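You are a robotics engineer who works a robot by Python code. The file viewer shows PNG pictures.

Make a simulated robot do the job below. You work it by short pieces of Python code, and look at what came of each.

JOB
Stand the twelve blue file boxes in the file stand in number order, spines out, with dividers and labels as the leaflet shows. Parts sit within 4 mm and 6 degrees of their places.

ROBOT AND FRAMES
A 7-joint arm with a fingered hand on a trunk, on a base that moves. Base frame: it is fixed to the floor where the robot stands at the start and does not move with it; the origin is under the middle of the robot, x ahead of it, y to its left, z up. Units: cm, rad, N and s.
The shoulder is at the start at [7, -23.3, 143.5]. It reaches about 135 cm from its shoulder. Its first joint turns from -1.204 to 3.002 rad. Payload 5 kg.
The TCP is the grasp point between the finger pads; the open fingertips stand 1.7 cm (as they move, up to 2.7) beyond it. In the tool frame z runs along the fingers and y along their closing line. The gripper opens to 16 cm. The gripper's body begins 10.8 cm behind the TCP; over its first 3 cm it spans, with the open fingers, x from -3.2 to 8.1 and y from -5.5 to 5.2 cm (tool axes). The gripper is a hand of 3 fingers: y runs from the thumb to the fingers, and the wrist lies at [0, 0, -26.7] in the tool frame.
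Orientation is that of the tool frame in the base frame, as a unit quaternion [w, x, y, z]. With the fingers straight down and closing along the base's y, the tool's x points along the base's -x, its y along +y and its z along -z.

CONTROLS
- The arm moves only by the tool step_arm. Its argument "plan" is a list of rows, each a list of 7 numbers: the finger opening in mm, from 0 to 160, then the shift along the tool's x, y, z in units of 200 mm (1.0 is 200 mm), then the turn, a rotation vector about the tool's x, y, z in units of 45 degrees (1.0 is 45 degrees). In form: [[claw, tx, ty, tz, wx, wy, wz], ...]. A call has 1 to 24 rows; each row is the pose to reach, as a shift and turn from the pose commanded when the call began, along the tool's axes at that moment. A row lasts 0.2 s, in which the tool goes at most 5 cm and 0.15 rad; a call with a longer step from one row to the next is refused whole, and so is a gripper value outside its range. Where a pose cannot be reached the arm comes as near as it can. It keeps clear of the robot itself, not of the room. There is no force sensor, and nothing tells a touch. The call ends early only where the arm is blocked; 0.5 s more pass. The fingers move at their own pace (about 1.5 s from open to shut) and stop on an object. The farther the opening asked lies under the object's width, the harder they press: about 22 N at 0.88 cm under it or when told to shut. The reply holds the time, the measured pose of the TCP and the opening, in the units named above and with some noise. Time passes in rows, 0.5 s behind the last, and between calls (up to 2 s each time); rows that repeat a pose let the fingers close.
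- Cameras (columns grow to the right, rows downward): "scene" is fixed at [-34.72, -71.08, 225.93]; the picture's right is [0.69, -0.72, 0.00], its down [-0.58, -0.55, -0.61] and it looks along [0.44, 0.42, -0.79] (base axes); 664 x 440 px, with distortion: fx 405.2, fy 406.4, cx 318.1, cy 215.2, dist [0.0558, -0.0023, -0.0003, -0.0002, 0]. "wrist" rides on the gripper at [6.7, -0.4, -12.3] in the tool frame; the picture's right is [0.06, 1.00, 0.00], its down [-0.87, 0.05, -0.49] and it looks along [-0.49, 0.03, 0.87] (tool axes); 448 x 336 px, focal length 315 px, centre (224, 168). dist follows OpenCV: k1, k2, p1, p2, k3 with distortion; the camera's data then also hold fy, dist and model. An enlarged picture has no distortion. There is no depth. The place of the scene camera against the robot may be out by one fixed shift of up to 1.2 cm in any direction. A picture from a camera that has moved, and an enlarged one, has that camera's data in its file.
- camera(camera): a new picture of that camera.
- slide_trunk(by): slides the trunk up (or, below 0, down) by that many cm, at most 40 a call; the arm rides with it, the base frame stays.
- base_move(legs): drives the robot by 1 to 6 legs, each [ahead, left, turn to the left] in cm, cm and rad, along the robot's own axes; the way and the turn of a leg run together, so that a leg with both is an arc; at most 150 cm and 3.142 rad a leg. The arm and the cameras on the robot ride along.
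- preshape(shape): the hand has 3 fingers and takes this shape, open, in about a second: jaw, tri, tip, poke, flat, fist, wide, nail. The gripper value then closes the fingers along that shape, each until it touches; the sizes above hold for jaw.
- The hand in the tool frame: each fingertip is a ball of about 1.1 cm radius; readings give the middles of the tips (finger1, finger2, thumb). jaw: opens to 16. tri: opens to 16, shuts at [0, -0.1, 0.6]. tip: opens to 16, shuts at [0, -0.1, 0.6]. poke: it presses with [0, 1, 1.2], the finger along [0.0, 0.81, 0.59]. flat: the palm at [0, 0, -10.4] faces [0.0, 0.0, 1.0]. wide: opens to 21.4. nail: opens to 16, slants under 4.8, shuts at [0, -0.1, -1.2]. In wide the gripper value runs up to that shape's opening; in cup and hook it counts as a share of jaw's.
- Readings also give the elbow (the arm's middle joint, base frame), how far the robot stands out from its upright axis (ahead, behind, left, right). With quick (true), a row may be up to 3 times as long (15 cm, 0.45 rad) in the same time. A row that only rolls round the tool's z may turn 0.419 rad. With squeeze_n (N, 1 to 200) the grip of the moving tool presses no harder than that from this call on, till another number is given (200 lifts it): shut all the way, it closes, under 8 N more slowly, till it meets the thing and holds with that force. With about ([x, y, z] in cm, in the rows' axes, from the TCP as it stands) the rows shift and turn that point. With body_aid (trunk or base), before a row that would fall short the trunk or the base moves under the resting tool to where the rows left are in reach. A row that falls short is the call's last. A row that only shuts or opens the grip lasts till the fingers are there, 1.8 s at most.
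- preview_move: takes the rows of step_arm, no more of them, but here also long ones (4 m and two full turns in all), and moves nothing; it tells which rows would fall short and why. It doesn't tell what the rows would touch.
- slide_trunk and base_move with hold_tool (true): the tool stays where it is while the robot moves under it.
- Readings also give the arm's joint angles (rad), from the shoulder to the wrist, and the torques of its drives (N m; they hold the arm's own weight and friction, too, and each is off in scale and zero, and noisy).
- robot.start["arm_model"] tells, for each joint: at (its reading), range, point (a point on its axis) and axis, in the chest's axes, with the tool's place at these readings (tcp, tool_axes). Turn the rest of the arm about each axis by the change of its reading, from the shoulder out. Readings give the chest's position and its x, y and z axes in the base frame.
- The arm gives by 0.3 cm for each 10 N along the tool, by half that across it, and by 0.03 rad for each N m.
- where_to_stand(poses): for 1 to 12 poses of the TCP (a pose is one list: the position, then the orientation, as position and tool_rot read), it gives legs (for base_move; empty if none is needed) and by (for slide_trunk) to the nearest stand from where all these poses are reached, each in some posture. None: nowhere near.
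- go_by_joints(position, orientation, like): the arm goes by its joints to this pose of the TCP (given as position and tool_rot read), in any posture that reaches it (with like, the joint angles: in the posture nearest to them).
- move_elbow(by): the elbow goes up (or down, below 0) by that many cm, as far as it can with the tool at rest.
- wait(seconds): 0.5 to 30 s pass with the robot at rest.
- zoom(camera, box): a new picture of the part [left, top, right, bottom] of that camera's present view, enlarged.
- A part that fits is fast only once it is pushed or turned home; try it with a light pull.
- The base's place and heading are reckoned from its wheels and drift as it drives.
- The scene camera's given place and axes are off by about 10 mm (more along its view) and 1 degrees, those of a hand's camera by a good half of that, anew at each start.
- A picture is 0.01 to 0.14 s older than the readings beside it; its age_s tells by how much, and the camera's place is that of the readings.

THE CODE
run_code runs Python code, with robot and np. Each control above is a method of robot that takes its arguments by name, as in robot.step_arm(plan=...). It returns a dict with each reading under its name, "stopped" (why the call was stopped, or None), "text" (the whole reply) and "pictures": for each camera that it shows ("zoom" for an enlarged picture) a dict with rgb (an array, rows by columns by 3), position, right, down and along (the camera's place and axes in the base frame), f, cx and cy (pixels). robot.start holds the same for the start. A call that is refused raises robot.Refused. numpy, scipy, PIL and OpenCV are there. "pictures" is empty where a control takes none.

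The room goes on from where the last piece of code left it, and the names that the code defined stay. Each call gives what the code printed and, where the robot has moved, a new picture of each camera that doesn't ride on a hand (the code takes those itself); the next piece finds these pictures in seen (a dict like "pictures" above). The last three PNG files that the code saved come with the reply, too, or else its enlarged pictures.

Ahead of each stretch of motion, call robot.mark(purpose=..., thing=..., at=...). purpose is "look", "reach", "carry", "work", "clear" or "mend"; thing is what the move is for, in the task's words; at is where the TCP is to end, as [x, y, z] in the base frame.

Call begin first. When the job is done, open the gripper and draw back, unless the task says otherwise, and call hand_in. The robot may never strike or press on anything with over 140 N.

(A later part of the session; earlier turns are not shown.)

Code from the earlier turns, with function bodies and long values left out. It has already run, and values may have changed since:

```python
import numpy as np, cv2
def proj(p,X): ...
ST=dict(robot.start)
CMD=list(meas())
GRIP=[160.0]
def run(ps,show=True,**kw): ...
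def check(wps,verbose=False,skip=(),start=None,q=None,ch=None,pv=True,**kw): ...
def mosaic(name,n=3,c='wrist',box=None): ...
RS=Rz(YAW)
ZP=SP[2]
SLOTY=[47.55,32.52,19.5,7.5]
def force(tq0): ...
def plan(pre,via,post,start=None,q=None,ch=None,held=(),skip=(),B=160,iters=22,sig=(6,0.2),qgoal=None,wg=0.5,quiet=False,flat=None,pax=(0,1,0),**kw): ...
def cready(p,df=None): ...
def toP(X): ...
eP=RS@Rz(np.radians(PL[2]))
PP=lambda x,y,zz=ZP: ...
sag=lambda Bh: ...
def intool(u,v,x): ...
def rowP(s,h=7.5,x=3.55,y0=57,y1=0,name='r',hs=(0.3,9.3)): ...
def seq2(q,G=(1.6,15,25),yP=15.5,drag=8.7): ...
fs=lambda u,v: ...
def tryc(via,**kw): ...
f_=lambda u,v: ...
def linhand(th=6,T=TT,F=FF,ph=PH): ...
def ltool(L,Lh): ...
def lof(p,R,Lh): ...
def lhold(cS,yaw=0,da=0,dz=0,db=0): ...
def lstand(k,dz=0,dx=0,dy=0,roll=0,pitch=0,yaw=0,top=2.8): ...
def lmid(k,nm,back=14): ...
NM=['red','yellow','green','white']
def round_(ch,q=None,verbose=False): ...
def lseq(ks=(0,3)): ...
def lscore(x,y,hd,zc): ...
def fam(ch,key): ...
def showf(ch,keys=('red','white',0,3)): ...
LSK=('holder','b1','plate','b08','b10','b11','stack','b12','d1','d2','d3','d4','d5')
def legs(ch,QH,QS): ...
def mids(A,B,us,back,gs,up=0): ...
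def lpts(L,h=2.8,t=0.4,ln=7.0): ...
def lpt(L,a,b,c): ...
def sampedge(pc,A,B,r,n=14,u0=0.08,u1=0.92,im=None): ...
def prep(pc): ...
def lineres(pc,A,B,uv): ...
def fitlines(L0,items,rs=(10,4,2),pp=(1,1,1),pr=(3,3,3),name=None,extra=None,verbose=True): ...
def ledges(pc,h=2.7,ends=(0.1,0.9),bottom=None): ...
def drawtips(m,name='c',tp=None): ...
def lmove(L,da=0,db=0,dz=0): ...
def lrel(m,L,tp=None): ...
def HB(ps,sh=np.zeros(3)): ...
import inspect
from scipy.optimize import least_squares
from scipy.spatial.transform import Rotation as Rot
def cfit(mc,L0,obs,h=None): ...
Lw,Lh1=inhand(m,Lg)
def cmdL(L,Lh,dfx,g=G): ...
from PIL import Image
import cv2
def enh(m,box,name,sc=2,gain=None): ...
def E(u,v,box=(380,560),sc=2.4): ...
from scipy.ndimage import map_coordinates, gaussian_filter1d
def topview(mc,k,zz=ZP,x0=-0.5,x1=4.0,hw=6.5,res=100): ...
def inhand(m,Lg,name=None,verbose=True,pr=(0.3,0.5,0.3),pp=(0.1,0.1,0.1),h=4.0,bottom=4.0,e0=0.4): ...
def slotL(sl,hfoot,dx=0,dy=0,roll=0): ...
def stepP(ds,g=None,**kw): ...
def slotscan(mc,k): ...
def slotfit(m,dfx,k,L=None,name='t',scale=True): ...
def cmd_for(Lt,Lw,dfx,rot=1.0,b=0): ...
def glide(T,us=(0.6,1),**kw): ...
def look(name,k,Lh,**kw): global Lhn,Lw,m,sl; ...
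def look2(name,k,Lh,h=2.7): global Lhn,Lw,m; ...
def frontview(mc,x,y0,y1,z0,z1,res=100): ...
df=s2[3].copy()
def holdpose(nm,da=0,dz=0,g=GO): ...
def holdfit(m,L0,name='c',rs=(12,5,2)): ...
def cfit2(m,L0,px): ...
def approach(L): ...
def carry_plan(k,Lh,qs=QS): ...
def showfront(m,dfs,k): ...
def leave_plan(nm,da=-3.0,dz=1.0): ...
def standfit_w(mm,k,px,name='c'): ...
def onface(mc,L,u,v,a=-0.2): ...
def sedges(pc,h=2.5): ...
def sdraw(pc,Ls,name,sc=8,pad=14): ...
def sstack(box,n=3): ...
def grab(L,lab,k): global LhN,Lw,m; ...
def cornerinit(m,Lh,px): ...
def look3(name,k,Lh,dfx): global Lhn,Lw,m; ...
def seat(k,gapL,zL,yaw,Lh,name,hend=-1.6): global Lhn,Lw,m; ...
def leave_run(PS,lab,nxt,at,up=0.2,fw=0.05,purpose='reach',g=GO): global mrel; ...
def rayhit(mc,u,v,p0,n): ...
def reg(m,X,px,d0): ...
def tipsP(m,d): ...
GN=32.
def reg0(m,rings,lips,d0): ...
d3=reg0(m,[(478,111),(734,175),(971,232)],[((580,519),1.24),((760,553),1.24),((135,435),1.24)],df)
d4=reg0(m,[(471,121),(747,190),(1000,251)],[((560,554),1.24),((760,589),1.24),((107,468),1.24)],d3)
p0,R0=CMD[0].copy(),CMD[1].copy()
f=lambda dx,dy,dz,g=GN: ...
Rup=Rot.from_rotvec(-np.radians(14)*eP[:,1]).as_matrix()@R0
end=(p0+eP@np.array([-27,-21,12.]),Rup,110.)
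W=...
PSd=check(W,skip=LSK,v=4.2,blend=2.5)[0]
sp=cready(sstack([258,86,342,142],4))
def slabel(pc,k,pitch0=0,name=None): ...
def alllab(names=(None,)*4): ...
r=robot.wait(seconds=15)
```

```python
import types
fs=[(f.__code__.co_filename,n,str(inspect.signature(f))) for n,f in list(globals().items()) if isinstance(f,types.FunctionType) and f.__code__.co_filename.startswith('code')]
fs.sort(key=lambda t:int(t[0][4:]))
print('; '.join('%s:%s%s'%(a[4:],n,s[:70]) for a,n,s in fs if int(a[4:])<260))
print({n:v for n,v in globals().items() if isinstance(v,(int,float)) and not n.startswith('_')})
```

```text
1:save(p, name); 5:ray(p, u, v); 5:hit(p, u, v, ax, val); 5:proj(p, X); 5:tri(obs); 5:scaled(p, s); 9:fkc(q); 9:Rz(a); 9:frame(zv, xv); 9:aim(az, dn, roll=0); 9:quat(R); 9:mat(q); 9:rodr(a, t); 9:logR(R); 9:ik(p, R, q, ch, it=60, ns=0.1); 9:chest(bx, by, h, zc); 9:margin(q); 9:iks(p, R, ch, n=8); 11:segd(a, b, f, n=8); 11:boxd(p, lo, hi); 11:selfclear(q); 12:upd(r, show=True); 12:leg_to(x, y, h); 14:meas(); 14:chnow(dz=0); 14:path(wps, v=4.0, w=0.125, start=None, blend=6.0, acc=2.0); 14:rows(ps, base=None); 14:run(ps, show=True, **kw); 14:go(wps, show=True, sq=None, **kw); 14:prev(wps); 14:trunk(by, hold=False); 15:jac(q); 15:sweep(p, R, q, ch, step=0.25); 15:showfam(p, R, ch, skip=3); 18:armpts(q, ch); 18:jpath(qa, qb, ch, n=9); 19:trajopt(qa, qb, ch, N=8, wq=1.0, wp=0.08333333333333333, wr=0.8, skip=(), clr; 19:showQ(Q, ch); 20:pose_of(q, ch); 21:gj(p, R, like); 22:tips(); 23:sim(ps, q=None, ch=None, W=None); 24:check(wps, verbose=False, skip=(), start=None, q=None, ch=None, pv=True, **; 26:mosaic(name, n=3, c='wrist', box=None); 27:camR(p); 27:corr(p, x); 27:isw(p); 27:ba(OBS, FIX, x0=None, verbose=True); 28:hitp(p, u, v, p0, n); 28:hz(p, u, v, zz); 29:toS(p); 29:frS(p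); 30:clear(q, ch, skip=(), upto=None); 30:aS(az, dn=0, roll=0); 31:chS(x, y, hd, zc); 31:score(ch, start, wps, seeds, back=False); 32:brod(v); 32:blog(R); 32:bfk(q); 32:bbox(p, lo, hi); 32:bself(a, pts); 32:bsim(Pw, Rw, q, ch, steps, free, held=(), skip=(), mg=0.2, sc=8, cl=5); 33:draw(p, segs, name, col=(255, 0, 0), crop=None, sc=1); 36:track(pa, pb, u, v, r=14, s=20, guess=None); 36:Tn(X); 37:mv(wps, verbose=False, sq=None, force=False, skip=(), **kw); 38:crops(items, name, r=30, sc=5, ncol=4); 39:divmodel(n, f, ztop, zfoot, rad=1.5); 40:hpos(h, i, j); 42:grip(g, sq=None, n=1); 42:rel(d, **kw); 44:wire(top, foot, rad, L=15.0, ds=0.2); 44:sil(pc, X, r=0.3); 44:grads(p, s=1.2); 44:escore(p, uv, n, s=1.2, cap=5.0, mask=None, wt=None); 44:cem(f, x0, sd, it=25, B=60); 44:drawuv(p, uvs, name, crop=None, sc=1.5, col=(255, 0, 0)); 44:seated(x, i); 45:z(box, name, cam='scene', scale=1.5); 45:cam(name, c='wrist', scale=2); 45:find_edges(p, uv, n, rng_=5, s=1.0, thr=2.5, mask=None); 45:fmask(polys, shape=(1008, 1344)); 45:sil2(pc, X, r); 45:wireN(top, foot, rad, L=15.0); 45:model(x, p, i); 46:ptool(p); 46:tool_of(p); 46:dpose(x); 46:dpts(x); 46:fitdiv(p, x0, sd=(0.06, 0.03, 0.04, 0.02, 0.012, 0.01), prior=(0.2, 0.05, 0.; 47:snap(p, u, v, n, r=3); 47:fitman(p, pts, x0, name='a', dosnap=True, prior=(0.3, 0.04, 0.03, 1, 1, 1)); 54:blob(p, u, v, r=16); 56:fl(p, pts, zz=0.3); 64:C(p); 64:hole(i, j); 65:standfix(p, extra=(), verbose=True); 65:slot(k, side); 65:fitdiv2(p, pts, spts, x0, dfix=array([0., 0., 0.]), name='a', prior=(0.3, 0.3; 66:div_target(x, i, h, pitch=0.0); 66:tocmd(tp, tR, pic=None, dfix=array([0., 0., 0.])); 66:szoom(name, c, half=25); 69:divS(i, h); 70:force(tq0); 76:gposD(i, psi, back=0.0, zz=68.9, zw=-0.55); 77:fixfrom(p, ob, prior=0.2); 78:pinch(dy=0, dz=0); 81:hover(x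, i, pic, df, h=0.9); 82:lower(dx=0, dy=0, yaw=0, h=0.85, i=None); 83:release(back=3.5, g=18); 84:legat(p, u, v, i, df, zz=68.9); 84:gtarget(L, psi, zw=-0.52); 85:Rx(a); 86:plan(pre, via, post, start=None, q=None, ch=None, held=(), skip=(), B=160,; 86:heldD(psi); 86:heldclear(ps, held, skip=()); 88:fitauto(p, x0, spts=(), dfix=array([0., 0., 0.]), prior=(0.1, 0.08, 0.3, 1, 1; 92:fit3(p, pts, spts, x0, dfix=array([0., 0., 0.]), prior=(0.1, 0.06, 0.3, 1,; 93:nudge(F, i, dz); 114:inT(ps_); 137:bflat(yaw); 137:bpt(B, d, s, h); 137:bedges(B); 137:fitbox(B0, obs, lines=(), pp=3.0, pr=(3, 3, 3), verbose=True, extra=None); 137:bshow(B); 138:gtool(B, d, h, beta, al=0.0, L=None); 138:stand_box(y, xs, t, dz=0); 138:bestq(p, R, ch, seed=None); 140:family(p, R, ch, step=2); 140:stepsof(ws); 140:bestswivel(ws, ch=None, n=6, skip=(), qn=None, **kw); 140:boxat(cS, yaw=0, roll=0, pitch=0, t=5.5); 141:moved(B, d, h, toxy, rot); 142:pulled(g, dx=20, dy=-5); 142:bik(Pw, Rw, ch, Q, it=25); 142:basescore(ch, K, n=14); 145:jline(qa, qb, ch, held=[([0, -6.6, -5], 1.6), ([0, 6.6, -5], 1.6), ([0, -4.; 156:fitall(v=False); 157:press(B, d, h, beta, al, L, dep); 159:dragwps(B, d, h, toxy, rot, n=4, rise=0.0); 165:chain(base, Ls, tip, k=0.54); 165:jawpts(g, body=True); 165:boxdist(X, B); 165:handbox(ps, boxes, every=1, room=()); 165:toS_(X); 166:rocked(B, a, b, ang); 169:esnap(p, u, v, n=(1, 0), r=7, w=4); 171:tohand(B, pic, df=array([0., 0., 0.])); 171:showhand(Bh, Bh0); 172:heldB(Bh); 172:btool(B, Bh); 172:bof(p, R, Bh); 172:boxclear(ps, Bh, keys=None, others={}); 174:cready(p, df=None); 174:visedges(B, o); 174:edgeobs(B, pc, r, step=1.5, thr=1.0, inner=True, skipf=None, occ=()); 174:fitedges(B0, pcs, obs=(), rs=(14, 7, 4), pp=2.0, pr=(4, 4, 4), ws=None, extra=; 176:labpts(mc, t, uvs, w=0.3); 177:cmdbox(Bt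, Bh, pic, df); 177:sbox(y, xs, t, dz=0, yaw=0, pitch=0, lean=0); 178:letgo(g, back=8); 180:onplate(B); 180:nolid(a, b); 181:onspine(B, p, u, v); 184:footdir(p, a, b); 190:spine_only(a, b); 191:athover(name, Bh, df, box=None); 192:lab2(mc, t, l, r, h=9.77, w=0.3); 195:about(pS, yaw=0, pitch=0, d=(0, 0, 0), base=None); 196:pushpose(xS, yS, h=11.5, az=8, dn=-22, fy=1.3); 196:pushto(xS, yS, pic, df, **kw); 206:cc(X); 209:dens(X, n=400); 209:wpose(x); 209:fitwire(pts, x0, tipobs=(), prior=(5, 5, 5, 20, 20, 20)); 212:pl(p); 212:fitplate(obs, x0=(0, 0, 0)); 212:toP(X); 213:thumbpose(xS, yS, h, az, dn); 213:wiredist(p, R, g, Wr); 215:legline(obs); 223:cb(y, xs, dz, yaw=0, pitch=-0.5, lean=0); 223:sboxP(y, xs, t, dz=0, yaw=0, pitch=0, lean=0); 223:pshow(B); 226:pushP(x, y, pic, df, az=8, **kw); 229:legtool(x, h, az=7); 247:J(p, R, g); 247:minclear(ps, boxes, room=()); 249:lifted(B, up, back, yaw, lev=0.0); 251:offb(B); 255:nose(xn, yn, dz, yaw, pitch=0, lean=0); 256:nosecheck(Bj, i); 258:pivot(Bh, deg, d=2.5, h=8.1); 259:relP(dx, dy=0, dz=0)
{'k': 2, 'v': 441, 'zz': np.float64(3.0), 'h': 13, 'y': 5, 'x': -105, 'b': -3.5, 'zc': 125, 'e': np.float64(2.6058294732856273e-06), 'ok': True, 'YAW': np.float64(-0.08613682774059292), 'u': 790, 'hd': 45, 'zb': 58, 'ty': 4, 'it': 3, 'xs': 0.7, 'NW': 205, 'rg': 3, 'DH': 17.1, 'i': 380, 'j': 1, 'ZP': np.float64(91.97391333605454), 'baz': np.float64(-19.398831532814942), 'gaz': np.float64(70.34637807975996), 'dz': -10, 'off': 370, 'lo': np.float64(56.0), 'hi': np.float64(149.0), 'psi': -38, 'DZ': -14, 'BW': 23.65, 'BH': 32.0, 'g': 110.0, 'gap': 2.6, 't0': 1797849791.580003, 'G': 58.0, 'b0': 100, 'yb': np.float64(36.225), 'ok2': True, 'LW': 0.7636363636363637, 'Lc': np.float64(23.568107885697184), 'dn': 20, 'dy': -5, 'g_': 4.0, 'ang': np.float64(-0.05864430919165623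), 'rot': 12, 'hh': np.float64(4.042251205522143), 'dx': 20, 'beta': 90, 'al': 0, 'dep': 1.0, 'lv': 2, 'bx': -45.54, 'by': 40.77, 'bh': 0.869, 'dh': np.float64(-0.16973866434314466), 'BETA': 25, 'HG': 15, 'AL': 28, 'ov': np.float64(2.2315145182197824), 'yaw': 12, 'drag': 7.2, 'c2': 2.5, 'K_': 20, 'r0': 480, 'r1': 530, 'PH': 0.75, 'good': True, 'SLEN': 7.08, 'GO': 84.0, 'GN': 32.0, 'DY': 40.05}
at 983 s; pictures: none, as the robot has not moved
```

```python
import dis,io
def src(f):
    out=[]
    for ins in dis.get_instructions(f):
        if ins.opname.startswith(('LOAD_','BINARY_OP','STORE_FAST','UNARY')) and ins.argrepr: out.append(('='if ins.opname.startswith('STORE') else '')+ins.argrepr.replace('NULL + ','').replace(' + NULL','').replace('|self',''))
    print(f.__name__,f.__doc__,':',' '.join(out)[:1500]); print()
for n in ['seated','model','hole','div_target','divS','hover','lower','nudge','release','dpts','dpose','wireN','wpose','slot']: src(globals()[n])
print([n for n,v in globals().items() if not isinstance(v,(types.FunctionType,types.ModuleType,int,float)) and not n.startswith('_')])
```

```text
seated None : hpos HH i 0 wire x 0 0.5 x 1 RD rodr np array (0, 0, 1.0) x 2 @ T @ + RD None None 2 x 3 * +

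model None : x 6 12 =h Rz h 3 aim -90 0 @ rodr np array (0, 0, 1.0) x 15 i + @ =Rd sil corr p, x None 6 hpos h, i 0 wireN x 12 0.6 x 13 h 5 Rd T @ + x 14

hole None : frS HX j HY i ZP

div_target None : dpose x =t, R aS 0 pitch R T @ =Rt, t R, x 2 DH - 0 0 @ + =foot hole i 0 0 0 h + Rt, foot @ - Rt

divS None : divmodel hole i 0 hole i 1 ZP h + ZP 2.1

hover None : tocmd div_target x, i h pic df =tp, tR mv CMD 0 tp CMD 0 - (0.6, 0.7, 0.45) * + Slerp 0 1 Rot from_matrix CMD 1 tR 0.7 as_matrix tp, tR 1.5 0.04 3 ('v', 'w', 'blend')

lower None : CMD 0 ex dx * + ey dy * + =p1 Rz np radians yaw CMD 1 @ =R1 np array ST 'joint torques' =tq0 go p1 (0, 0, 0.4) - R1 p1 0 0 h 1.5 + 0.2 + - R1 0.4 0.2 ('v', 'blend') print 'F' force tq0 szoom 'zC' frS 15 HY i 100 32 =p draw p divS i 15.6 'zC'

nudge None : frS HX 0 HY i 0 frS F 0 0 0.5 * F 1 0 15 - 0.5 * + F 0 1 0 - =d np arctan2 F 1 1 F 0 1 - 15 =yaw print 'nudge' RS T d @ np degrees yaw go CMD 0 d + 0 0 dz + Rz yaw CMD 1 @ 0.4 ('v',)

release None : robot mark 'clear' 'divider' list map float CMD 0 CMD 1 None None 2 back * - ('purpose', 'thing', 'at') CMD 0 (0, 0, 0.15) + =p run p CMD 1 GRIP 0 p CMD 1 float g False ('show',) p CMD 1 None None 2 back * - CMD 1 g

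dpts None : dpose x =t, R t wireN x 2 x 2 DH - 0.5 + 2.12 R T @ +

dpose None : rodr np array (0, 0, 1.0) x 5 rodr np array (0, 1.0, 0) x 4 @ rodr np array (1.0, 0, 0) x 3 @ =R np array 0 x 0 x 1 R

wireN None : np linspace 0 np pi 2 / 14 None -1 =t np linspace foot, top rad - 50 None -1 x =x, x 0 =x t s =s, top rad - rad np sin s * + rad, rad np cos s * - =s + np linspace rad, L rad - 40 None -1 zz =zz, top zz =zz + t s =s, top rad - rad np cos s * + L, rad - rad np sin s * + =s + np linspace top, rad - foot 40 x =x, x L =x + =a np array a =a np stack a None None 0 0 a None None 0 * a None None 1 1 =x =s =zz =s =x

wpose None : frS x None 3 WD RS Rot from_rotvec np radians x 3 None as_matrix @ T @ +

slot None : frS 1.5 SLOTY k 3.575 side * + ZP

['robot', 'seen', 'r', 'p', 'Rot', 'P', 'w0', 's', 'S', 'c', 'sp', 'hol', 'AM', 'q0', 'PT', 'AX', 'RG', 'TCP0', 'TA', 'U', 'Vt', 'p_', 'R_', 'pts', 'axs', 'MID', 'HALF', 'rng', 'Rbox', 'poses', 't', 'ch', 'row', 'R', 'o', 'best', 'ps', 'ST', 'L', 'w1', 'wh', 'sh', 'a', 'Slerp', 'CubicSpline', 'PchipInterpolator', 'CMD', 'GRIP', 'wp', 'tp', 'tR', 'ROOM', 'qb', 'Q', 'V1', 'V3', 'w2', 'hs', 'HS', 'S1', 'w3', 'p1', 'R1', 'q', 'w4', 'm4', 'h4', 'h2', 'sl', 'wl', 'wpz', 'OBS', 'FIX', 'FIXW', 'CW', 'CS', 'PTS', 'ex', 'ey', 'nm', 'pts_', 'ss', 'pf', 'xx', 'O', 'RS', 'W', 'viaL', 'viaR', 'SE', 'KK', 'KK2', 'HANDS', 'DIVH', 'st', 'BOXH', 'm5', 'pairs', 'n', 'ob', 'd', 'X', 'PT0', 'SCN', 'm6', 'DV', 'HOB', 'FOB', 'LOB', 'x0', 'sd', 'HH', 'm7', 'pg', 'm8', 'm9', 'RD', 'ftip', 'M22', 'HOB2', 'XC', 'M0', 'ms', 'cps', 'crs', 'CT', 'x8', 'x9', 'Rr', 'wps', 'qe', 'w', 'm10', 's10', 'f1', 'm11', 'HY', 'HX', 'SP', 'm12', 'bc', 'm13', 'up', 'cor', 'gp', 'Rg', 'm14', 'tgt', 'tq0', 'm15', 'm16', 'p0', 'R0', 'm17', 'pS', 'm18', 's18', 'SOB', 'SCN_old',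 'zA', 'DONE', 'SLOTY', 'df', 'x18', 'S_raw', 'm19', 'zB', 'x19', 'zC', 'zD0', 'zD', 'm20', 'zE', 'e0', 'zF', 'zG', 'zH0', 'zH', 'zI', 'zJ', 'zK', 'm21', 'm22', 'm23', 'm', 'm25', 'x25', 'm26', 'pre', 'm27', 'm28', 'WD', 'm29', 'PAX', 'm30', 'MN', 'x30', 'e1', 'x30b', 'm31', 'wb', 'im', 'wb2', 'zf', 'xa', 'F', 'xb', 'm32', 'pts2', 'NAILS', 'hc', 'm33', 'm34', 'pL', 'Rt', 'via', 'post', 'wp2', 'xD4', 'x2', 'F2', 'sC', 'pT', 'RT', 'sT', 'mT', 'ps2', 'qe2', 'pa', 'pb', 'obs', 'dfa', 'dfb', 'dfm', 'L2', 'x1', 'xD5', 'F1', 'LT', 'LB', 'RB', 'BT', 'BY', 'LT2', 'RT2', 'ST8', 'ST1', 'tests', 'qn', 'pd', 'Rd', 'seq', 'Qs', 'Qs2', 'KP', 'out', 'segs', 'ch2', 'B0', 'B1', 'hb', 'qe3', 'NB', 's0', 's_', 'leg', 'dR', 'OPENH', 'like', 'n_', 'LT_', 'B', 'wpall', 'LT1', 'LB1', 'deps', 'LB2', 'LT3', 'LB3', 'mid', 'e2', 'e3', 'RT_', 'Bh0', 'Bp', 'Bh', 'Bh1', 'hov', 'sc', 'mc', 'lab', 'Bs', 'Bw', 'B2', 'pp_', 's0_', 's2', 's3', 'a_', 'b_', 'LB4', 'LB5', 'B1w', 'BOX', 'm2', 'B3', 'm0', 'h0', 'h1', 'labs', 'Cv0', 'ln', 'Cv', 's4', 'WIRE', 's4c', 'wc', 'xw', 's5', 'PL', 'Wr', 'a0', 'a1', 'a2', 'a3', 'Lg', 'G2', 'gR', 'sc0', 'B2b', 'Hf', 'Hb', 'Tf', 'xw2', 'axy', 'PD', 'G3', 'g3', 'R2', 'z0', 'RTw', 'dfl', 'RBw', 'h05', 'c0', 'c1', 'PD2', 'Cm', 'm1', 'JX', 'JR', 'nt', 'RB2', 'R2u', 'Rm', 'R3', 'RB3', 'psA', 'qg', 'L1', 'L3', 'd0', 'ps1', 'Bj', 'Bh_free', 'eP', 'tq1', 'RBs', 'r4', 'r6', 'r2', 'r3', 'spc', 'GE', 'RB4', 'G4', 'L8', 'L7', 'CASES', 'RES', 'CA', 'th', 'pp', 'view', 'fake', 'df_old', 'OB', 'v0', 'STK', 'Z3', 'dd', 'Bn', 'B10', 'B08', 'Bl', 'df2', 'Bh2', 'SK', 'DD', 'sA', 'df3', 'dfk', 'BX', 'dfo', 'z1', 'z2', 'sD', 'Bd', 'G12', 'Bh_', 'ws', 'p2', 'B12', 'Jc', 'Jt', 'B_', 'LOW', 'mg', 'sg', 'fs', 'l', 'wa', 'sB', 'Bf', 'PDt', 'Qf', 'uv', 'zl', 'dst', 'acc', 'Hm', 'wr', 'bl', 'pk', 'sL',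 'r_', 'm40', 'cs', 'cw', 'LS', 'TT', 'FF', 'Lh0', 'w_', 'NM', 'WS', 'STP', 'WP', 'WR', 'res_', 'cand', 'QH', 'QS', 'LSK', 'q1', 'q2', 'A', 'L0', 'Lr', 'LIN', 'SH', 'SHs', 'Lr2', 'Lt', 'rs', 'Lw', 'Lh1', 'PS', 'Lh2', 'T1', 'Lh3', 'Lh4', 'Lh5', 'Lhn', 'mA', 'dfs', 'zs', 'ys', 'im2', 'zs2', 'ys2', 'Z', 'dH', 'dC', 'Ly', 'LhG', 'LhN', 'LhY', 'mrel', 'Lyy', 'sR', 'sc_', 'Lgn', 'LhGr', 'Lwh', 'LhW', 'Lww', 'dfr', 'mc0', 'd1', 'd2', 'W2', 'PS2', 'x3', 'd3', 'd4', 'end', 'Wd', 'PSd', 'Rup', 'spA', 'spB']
at 983 s; pictures: none, as the robot has not moved
```

```python
a=sstack([66,20,200,128],4); Image.fromarray(a['rgb']).resize((1494,992),Image.LANCZOS).save('lf0.png')
a=sstack([100,55,190,115],4); Image.fromarray(a['rgb']).resize((1494,992),Image.LANCZOS).save('lf1.png')
a=sstack([360,275,460,341],4); Image.fromarray(a['rgb']).resize((1494,992),Image.LANCZOS).save('lf2.png')
```

```text
at 983 s; pictures: lf0.png, lf1.png, lf2.png
```

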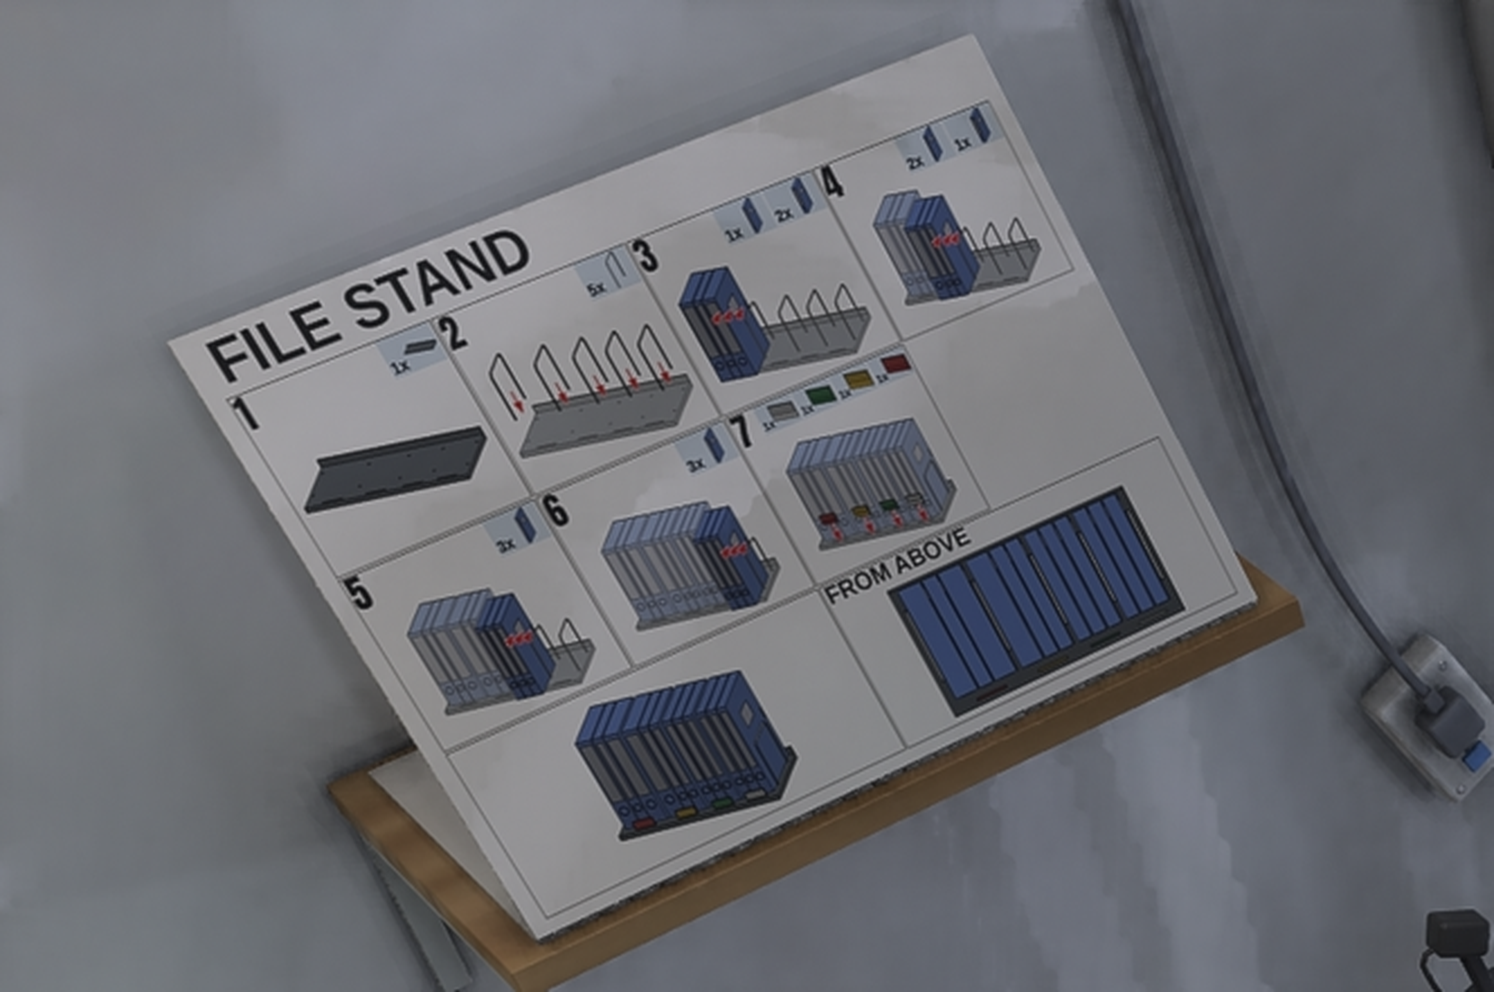

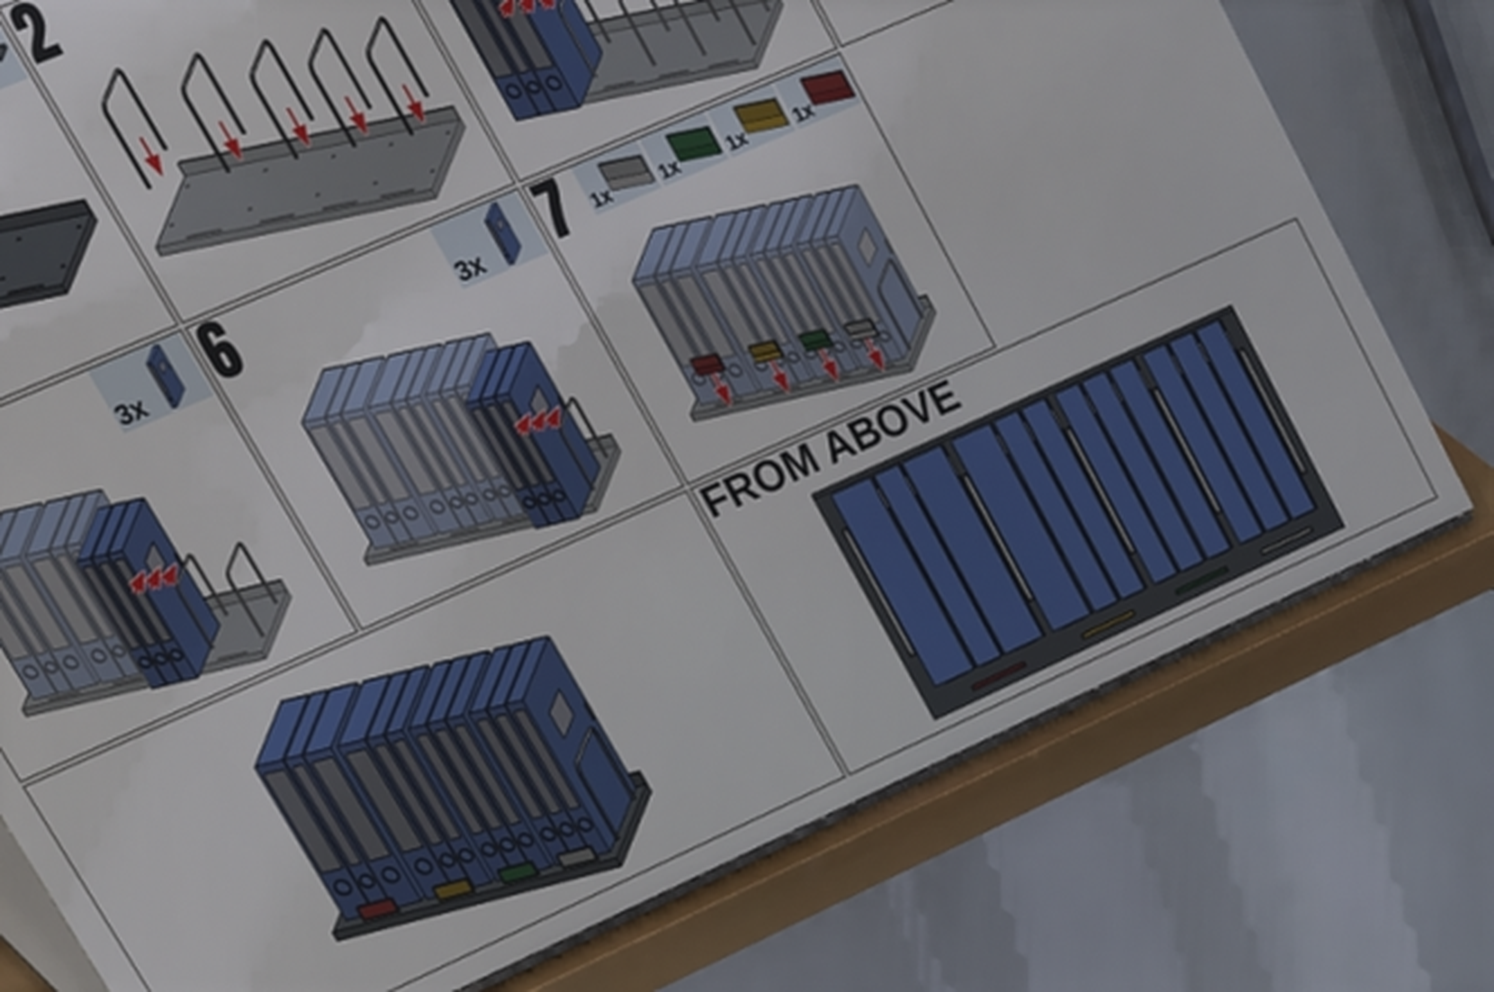

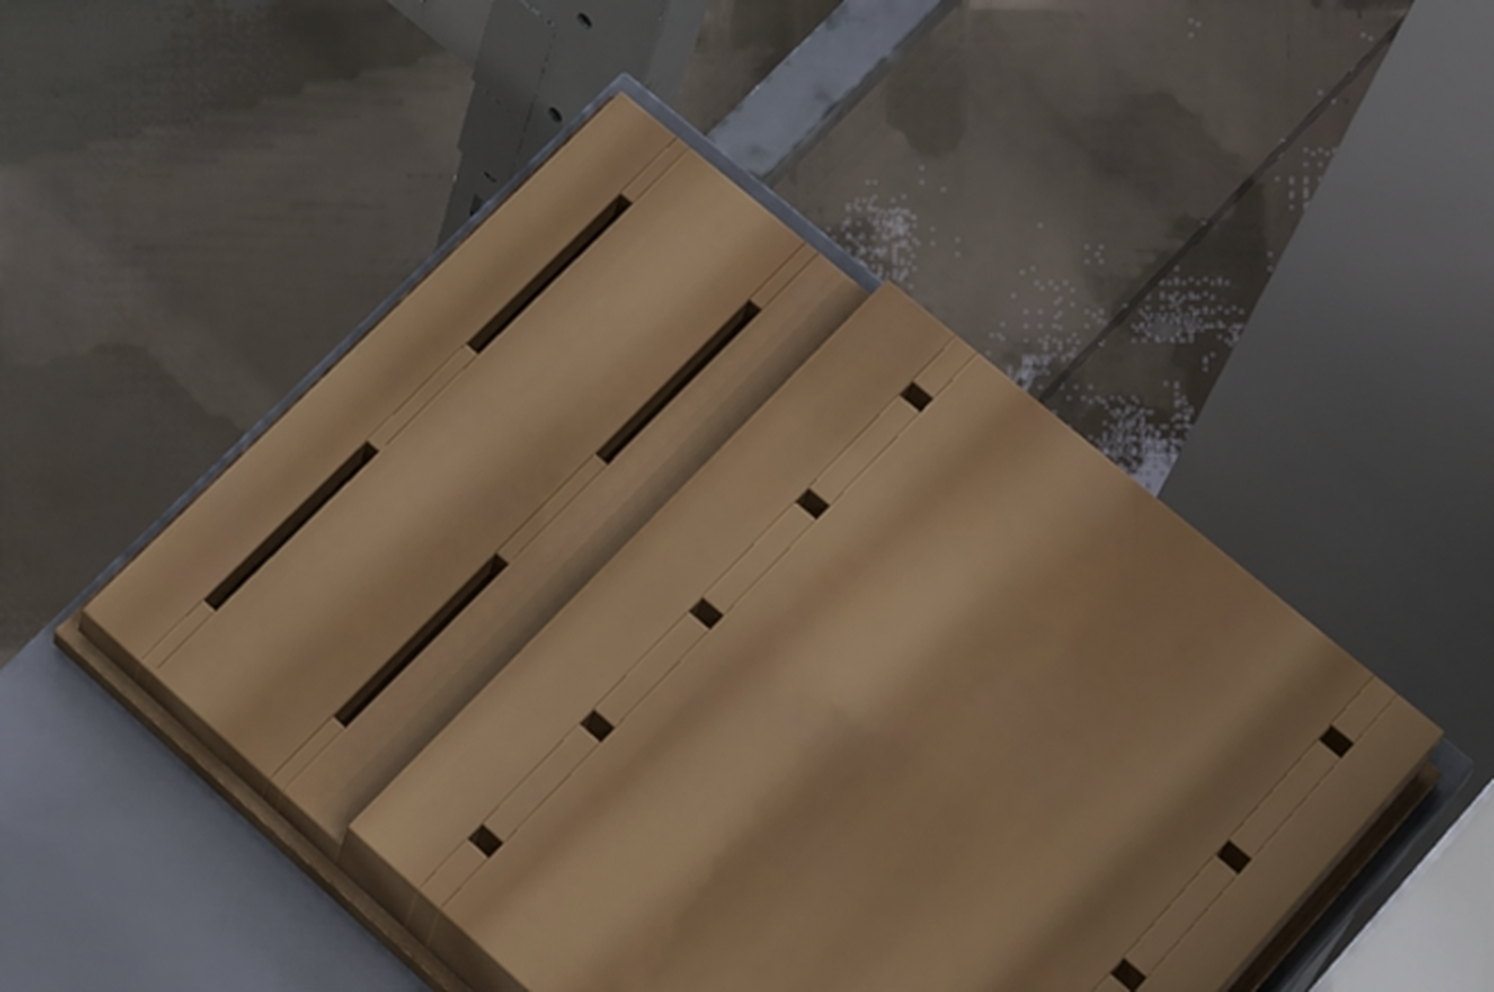

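```python
TL=np.array([-1.5,2.7,0.56]); TTh=np.array([0,-2.75,0.42]); TU=np.array([1.5,2.7,0.58])
Rbase=ltool(slotL((1.49,0,0.35),0),Lh1)[1]
def presspose(k,x=1.56,h=0.0,dy=0.0,dfx=None,Rb=None):
    R=Rbase if Rb is None else Rb
    for it in range(3):
        v=eP.T@(R@(TTh-TL))
        R=Rot.from_rotvec(eP@np.array([-np.arctan2(v[2],v[1]),0,np.arctan2(v[0],v[1])])).as_matrix()@R
    c=np.array(PP(x,SLOTY[k]+dy,ZP+2.8+1.1+h))
    return (c-R@((TL+TTh)/2)-(df if dfx is None else dfx),R,GN)
T=presspose(0); print([ (toP(T[0]+df+T[1]@t)-[0,0,ZP]).round(2) for t in (TU,TL,TTh)], np.degrees(Rot.from_matrix(eP.T@T[1]@Rbase.T@eP).as_rotvec()))
print(RS.T@df,RS.T@d3,RS.T@d4)
post=[presspose(0,x=-3,h=3.5,dy=-1.5),presspose(0,x=1.1,h=1.2)]
A=(CMD[0].copy(),CMD[1].copy(),GRIP[0])
via=mids(A,post[0],(0.45,),0,(50.,),up=2)
W=plan([],via,post,skip=LSK,qgoal=[1.3,0.2,0.05,0.85,0.75,-0.5,1.0],wg=0.4,cl=5.5,sc=10,sig=(2,0.2),iters=22,mg=0.3)[0]
PS=check(W,skip=LSK,v=4.0,blend=2.5)[0]
print(np.array([list(toP(p[0]))+[p[2]] for p in PS]).round(1))
_=check(W+[presspose(0,h=-1.0)],skip=LSK,v=4.0,blend=2.5,pv=False)
```

```text
[array([ 1.86, 45.52,  6.78]), array([ 1.56, 44.72,  3.9 ]), array([ 1.56, 50.38,  3.9 ])] [-5.5  0.   0.1]
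[-0.01 -0.46 -0.09] [-0.23 -0.45  0.08] [-0.2  -0.45  0.01]
cost 0.7 margin 0.48 self 11.4 clr 5.5 err 0.0 qend [ 1.34  0.18  0.12  0.73  0.73 -0.44  0.92]
  via [-15.  37. 104.] az -3 dn -2 y_z 0.21
rows 12 min self 11.3 margin 0.46 err 0.000 clr 6 green 5 qend [ 1.34  0.18  0.12  0.73  0.73 -0.44  0.91]
every row is in reach
[[-26.7  27.8 106.7 106.5]
 [-24.8  29.4 106.2  96. ]
 [-22.   31.7 105.4  81. ]
 [-19.2  34.  104.7  65.9]
 [-16.4  36.3 103.9  50.8]
 [-13.6  38.6 103.1  46.2]
 [-10.7  40.8 102.3  42.3]
 [ -7.9  43.1 101.5  38.3]
 [ -5.1  45.3 100.7  34.3]
 [ -2.2  47.1  99.5  32. ]
 [ -0.   47.9  98.3  32. ]
 [  0.7  48.2  97.9  32. ]]
rows 12 min self 11.3 margin 0.46 err 0.000 clr 6 green 5 qend [ 1.33  0.18  0.12  0.72  0.72 -0.42  0.93]
at 983 s; pictures: scene
```

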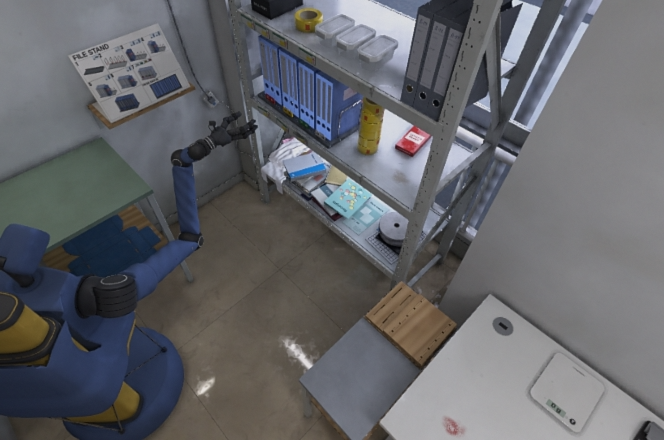

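```python
robot.mark(purpose='reach',thing='label 01-03',at=[float(v) for v in presspose(0)[0]])
r=run(PS)
m=mosaic('m37')
```

```text
t 985.5 pos [85.37 70.79 97.55] err [ 0.12  0.03 -0.38] [ 0.22 -0.14 -0.06] open 3.29 elbow [15.39, 59.61, 80.24] q [ 1.34  0.16  0.13  0.75  0.74 -0.43  0.89]
at 985 s; pictures: scene, m37.png
```

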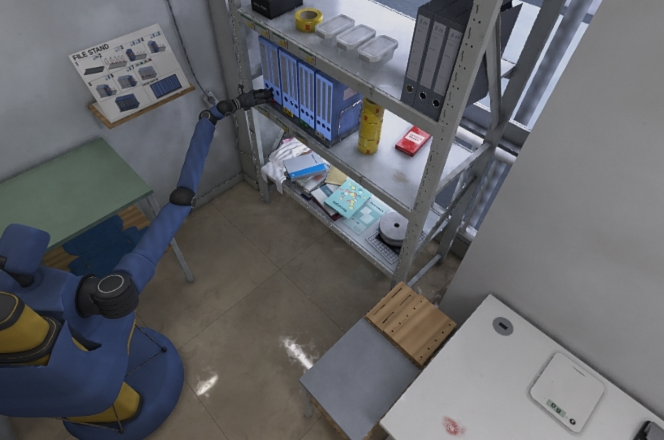

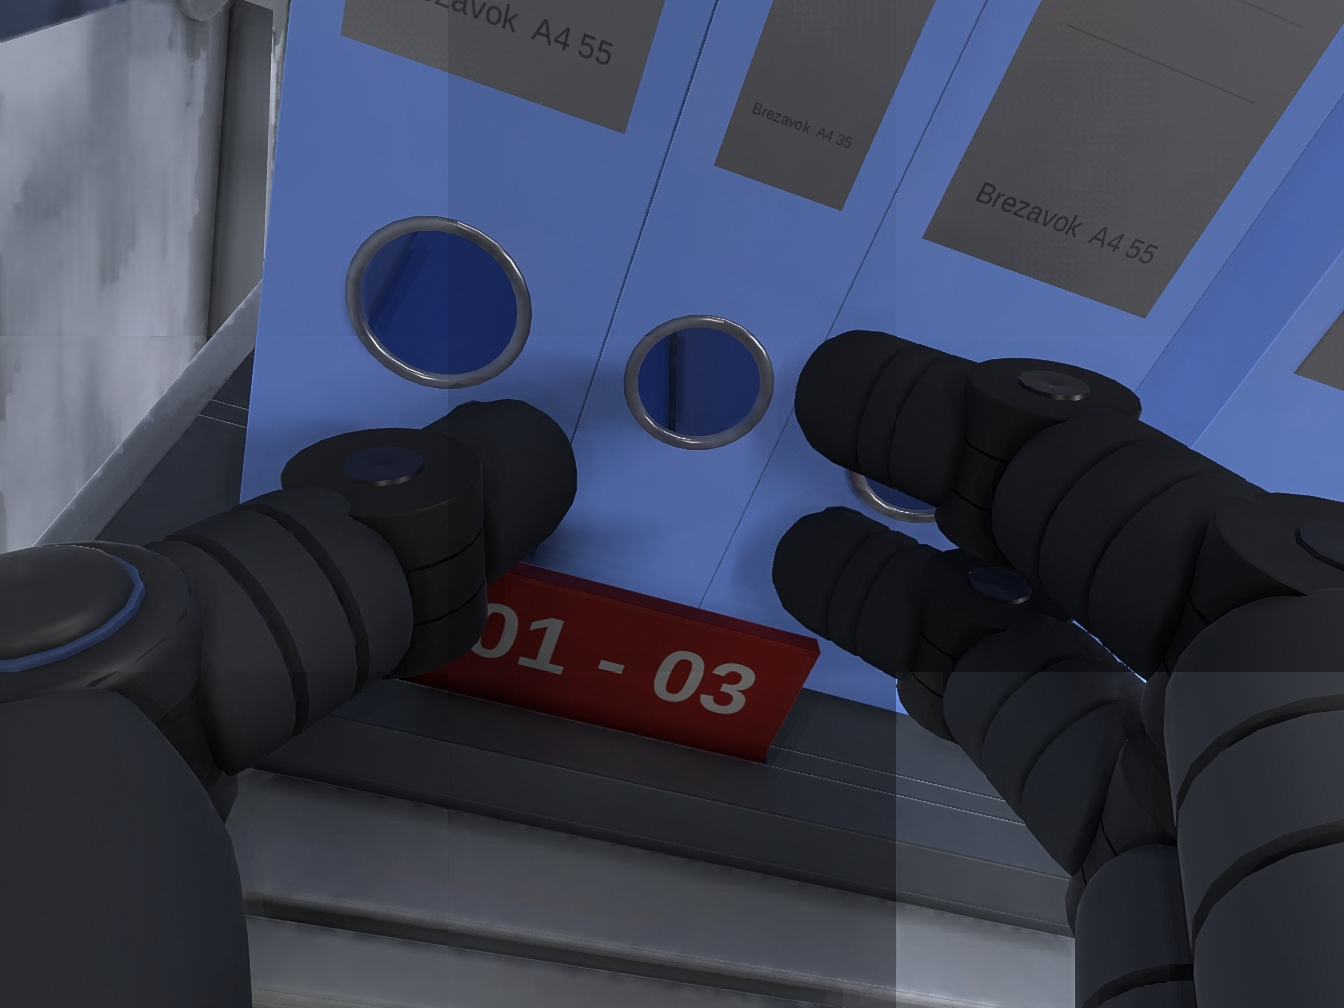

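```python
def reg1(m,k,rings,lips,rend,d0):
    mc=cready(m,d0); up=np.array([0,0,1.])
    def res(d):
        q=dict(mc); q['position']=mc['position']+eP@d
        o=[toP(rayhit(q,*u,PP(3.55,0,ZP),eP[:,0]))[2]-ZP-6.29 for u in rings]
        o+=[toP(rayhit(q,*u,PP(0,0,ZP),up))[0]-1.24 for u in lips+[rend]]
        o+=[toP(rayhit(q,*rend,PP(0,0,ZP),up))[1]-(SLOTY[k]-3.55)]
        return np.array(o)
    s=least_squares(res,np.zeros(3)); print('reg',s.x.round(2),s.fun.round(2)); return d0+eP@s.x
d5=reg1(m,0,[(438,301),(699,382)],[(430,685),(600,724)],(766,761),df)
tp=tipsP(m,d5); mc=cready(m,d5)
def topedge(mc,px):
    for u,v in px: print('top back edge',(toP(rayhit(mc,u,v,PP(0,0,ZP+2.82),np.array([0,0,1.])))-[0,0,ZP]).round(2))
topedge(mc,[(525,561),(700,608),(817,639)])
im_ref,zs_,ys_=frontview(mc,1.24,SLOTY[0]-4.3,SLOTY[0]+4.3,-0.6,3.6)
showfront(m,d5,0)
```

```text
reg [-0.22  0.17  0.15] [-0.01  0.01 -0.03 -0.01  0.04 -0.  ]
tips upper [ 1.35 45.7   7.96] lower [ 1.05 44.92  5.04] thumb [ 1.08 50.56  5.1 ]
top back edge [ 1.89 49.65  2.82]
top back edge [ 1.87 46.4   2.82]
top back edge [ 1.87 44.09  2.82]
at 985 s; pictures: f.png
```

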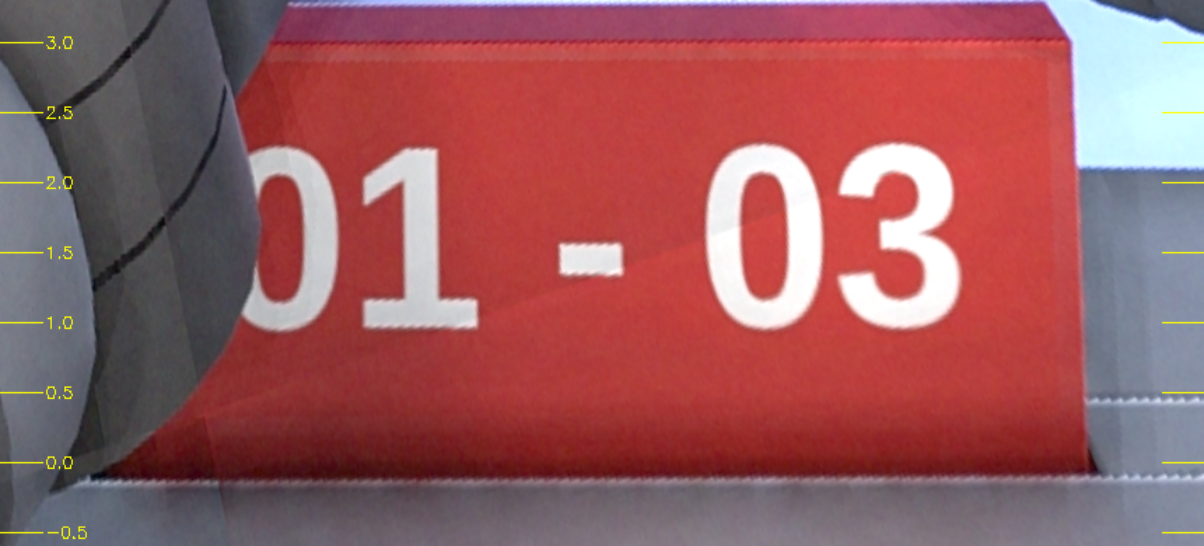

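```python
robot.mark(purpose='work',thing='label 01-03',at=[float(v) for v in presspose(0,h=-0.2)[0]])
tq0=np.array(ST['joint torques']); pTop=CMD[0]+eP@np.array([0.54,-0.15,-1.15])
r=stepP([(0.4,-0.1,-0.4),(0.54,-0.15,-0.85),(0.54,-0.15,-1.25),(0.54,-0.15,-1.6),(0.54,-0.15,-1.9)])
print('force',force(tq0))
m=mosaic('m38')
```

```text
t 986.9 pos [85.94 70.57 96.53] err [0.17 0.02 0.5 ] [ 0.39 -0.22  0.1 ] open 3.2 elbow [15.66, 59.08, 79.61] q [ 1.33  0.17  0.14  0.74  0.72 -0.42  0.9 ]
force [  3.03   0.47 -10.53]
at 987 s; pictures: scene, m38.png
```

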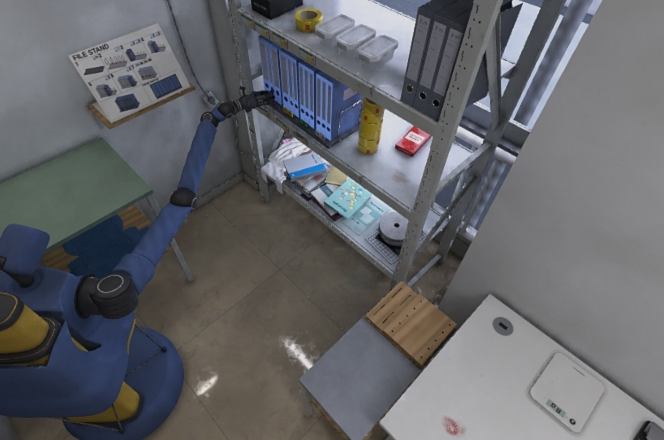

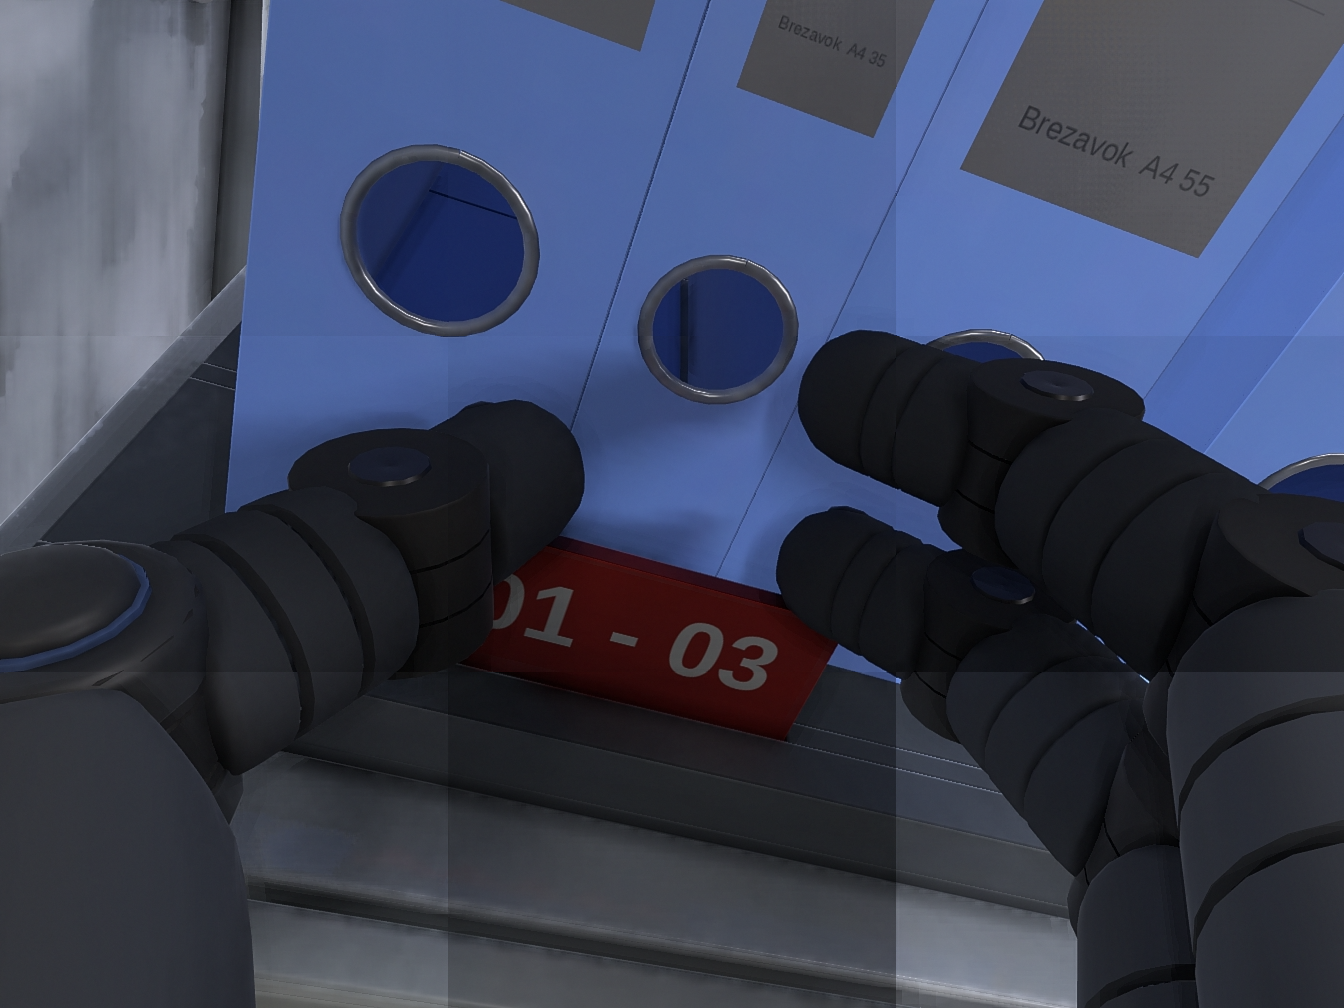

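```python
d6=reg1(m,0,[(440,240),(718,329)],[(470,666),(600,698)],(789,741),d5)
tp=tipsP(m,d6); mc=cready(m,d6)
topedge(mc,[(565,537),(717,577),(778,594)])
def fv(mc,k):
    im,zs,ys=frontview(mc,1.24,SLOTY[k]-4.3,SLOTY[k]+4.3,-0.6,3.6); return im
def side(ims,name):
    o=np.hstack([(np.clip(i[:,330:]/np.percentile(i[:,330:],97),0,1)**0.7*255).astype(np.uint8) for i in ims]).copy()
    for zz in np.arange(-0.5,3.6,0.5):
        i=int(round((3.6-zz)*100)); cv2.line(o,(0,i),(o.shape[1],i),(255,255,0),1)
    Image.fromarray(cv2.resize(o,None,fx=min(1.5,1500/o.shape[1]),fy=min(1.5,1500/o.shape[1]))).save(name+'.png')
im10=fv(mc,0); side([im_ref,im10],'f')
print([force(tq0)]); r=robot.camera(camera='wrist'); print(ST['joint torques'])
```

```text
reg [-0.04 -0.07 -0.09] [-0.01  0.01 -0.02 -0.03  0.05 -0.  ]
tips upper [ 1.89 45.38  6.68] lower [ 1.57 44.71  3.83] thumb [ 1.52 50.36  3.92]
top back edge [ 1.75 49.1   2.82]
top back edge [ 1.79 46.47  2.82]
top back edge [ 1.78 45.36  2.82]
[array([  3.03,   0.47, -10.53])]
[51.76, 3.51, -0.99, 8.91, -0.09, -1.18, -0.41]
at 987 s; pictures: f.png
```

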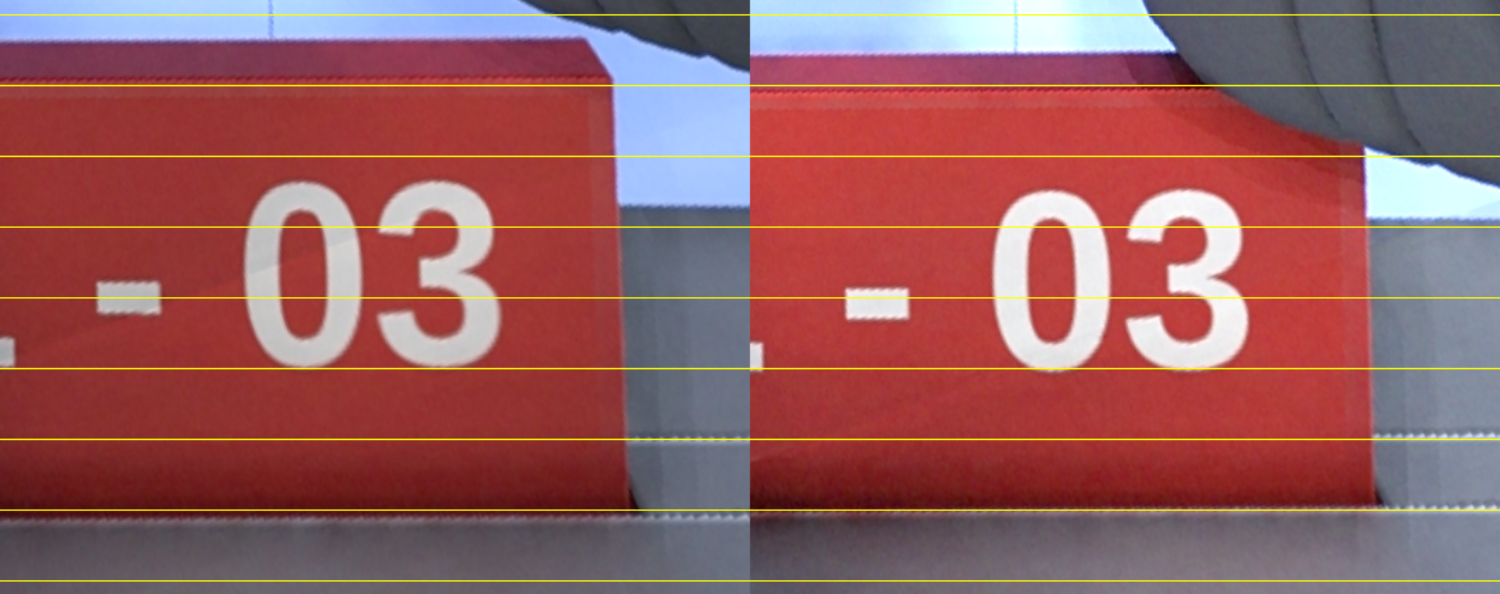

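```python
r=stepP([(0,0,-0.35),(0,0,-0.7),(0,0,-1.0)])
print('force',force(tq0))
m=mosaic('m39')
```

```text
t 988.0 pos [85.79 70.49 96.24] err [ 0.02 -0.06  1.21] [ 0.69 -0.8   0.16] open 3.17 elbow [15.43, 59.04, 79.36] q [ 1.32  0.16  0.15  0.75  0.72 -0.41  0.91]
force [  3.51  -1.07 -25.67]
at 988 s; pictures: scene, m39.png
```

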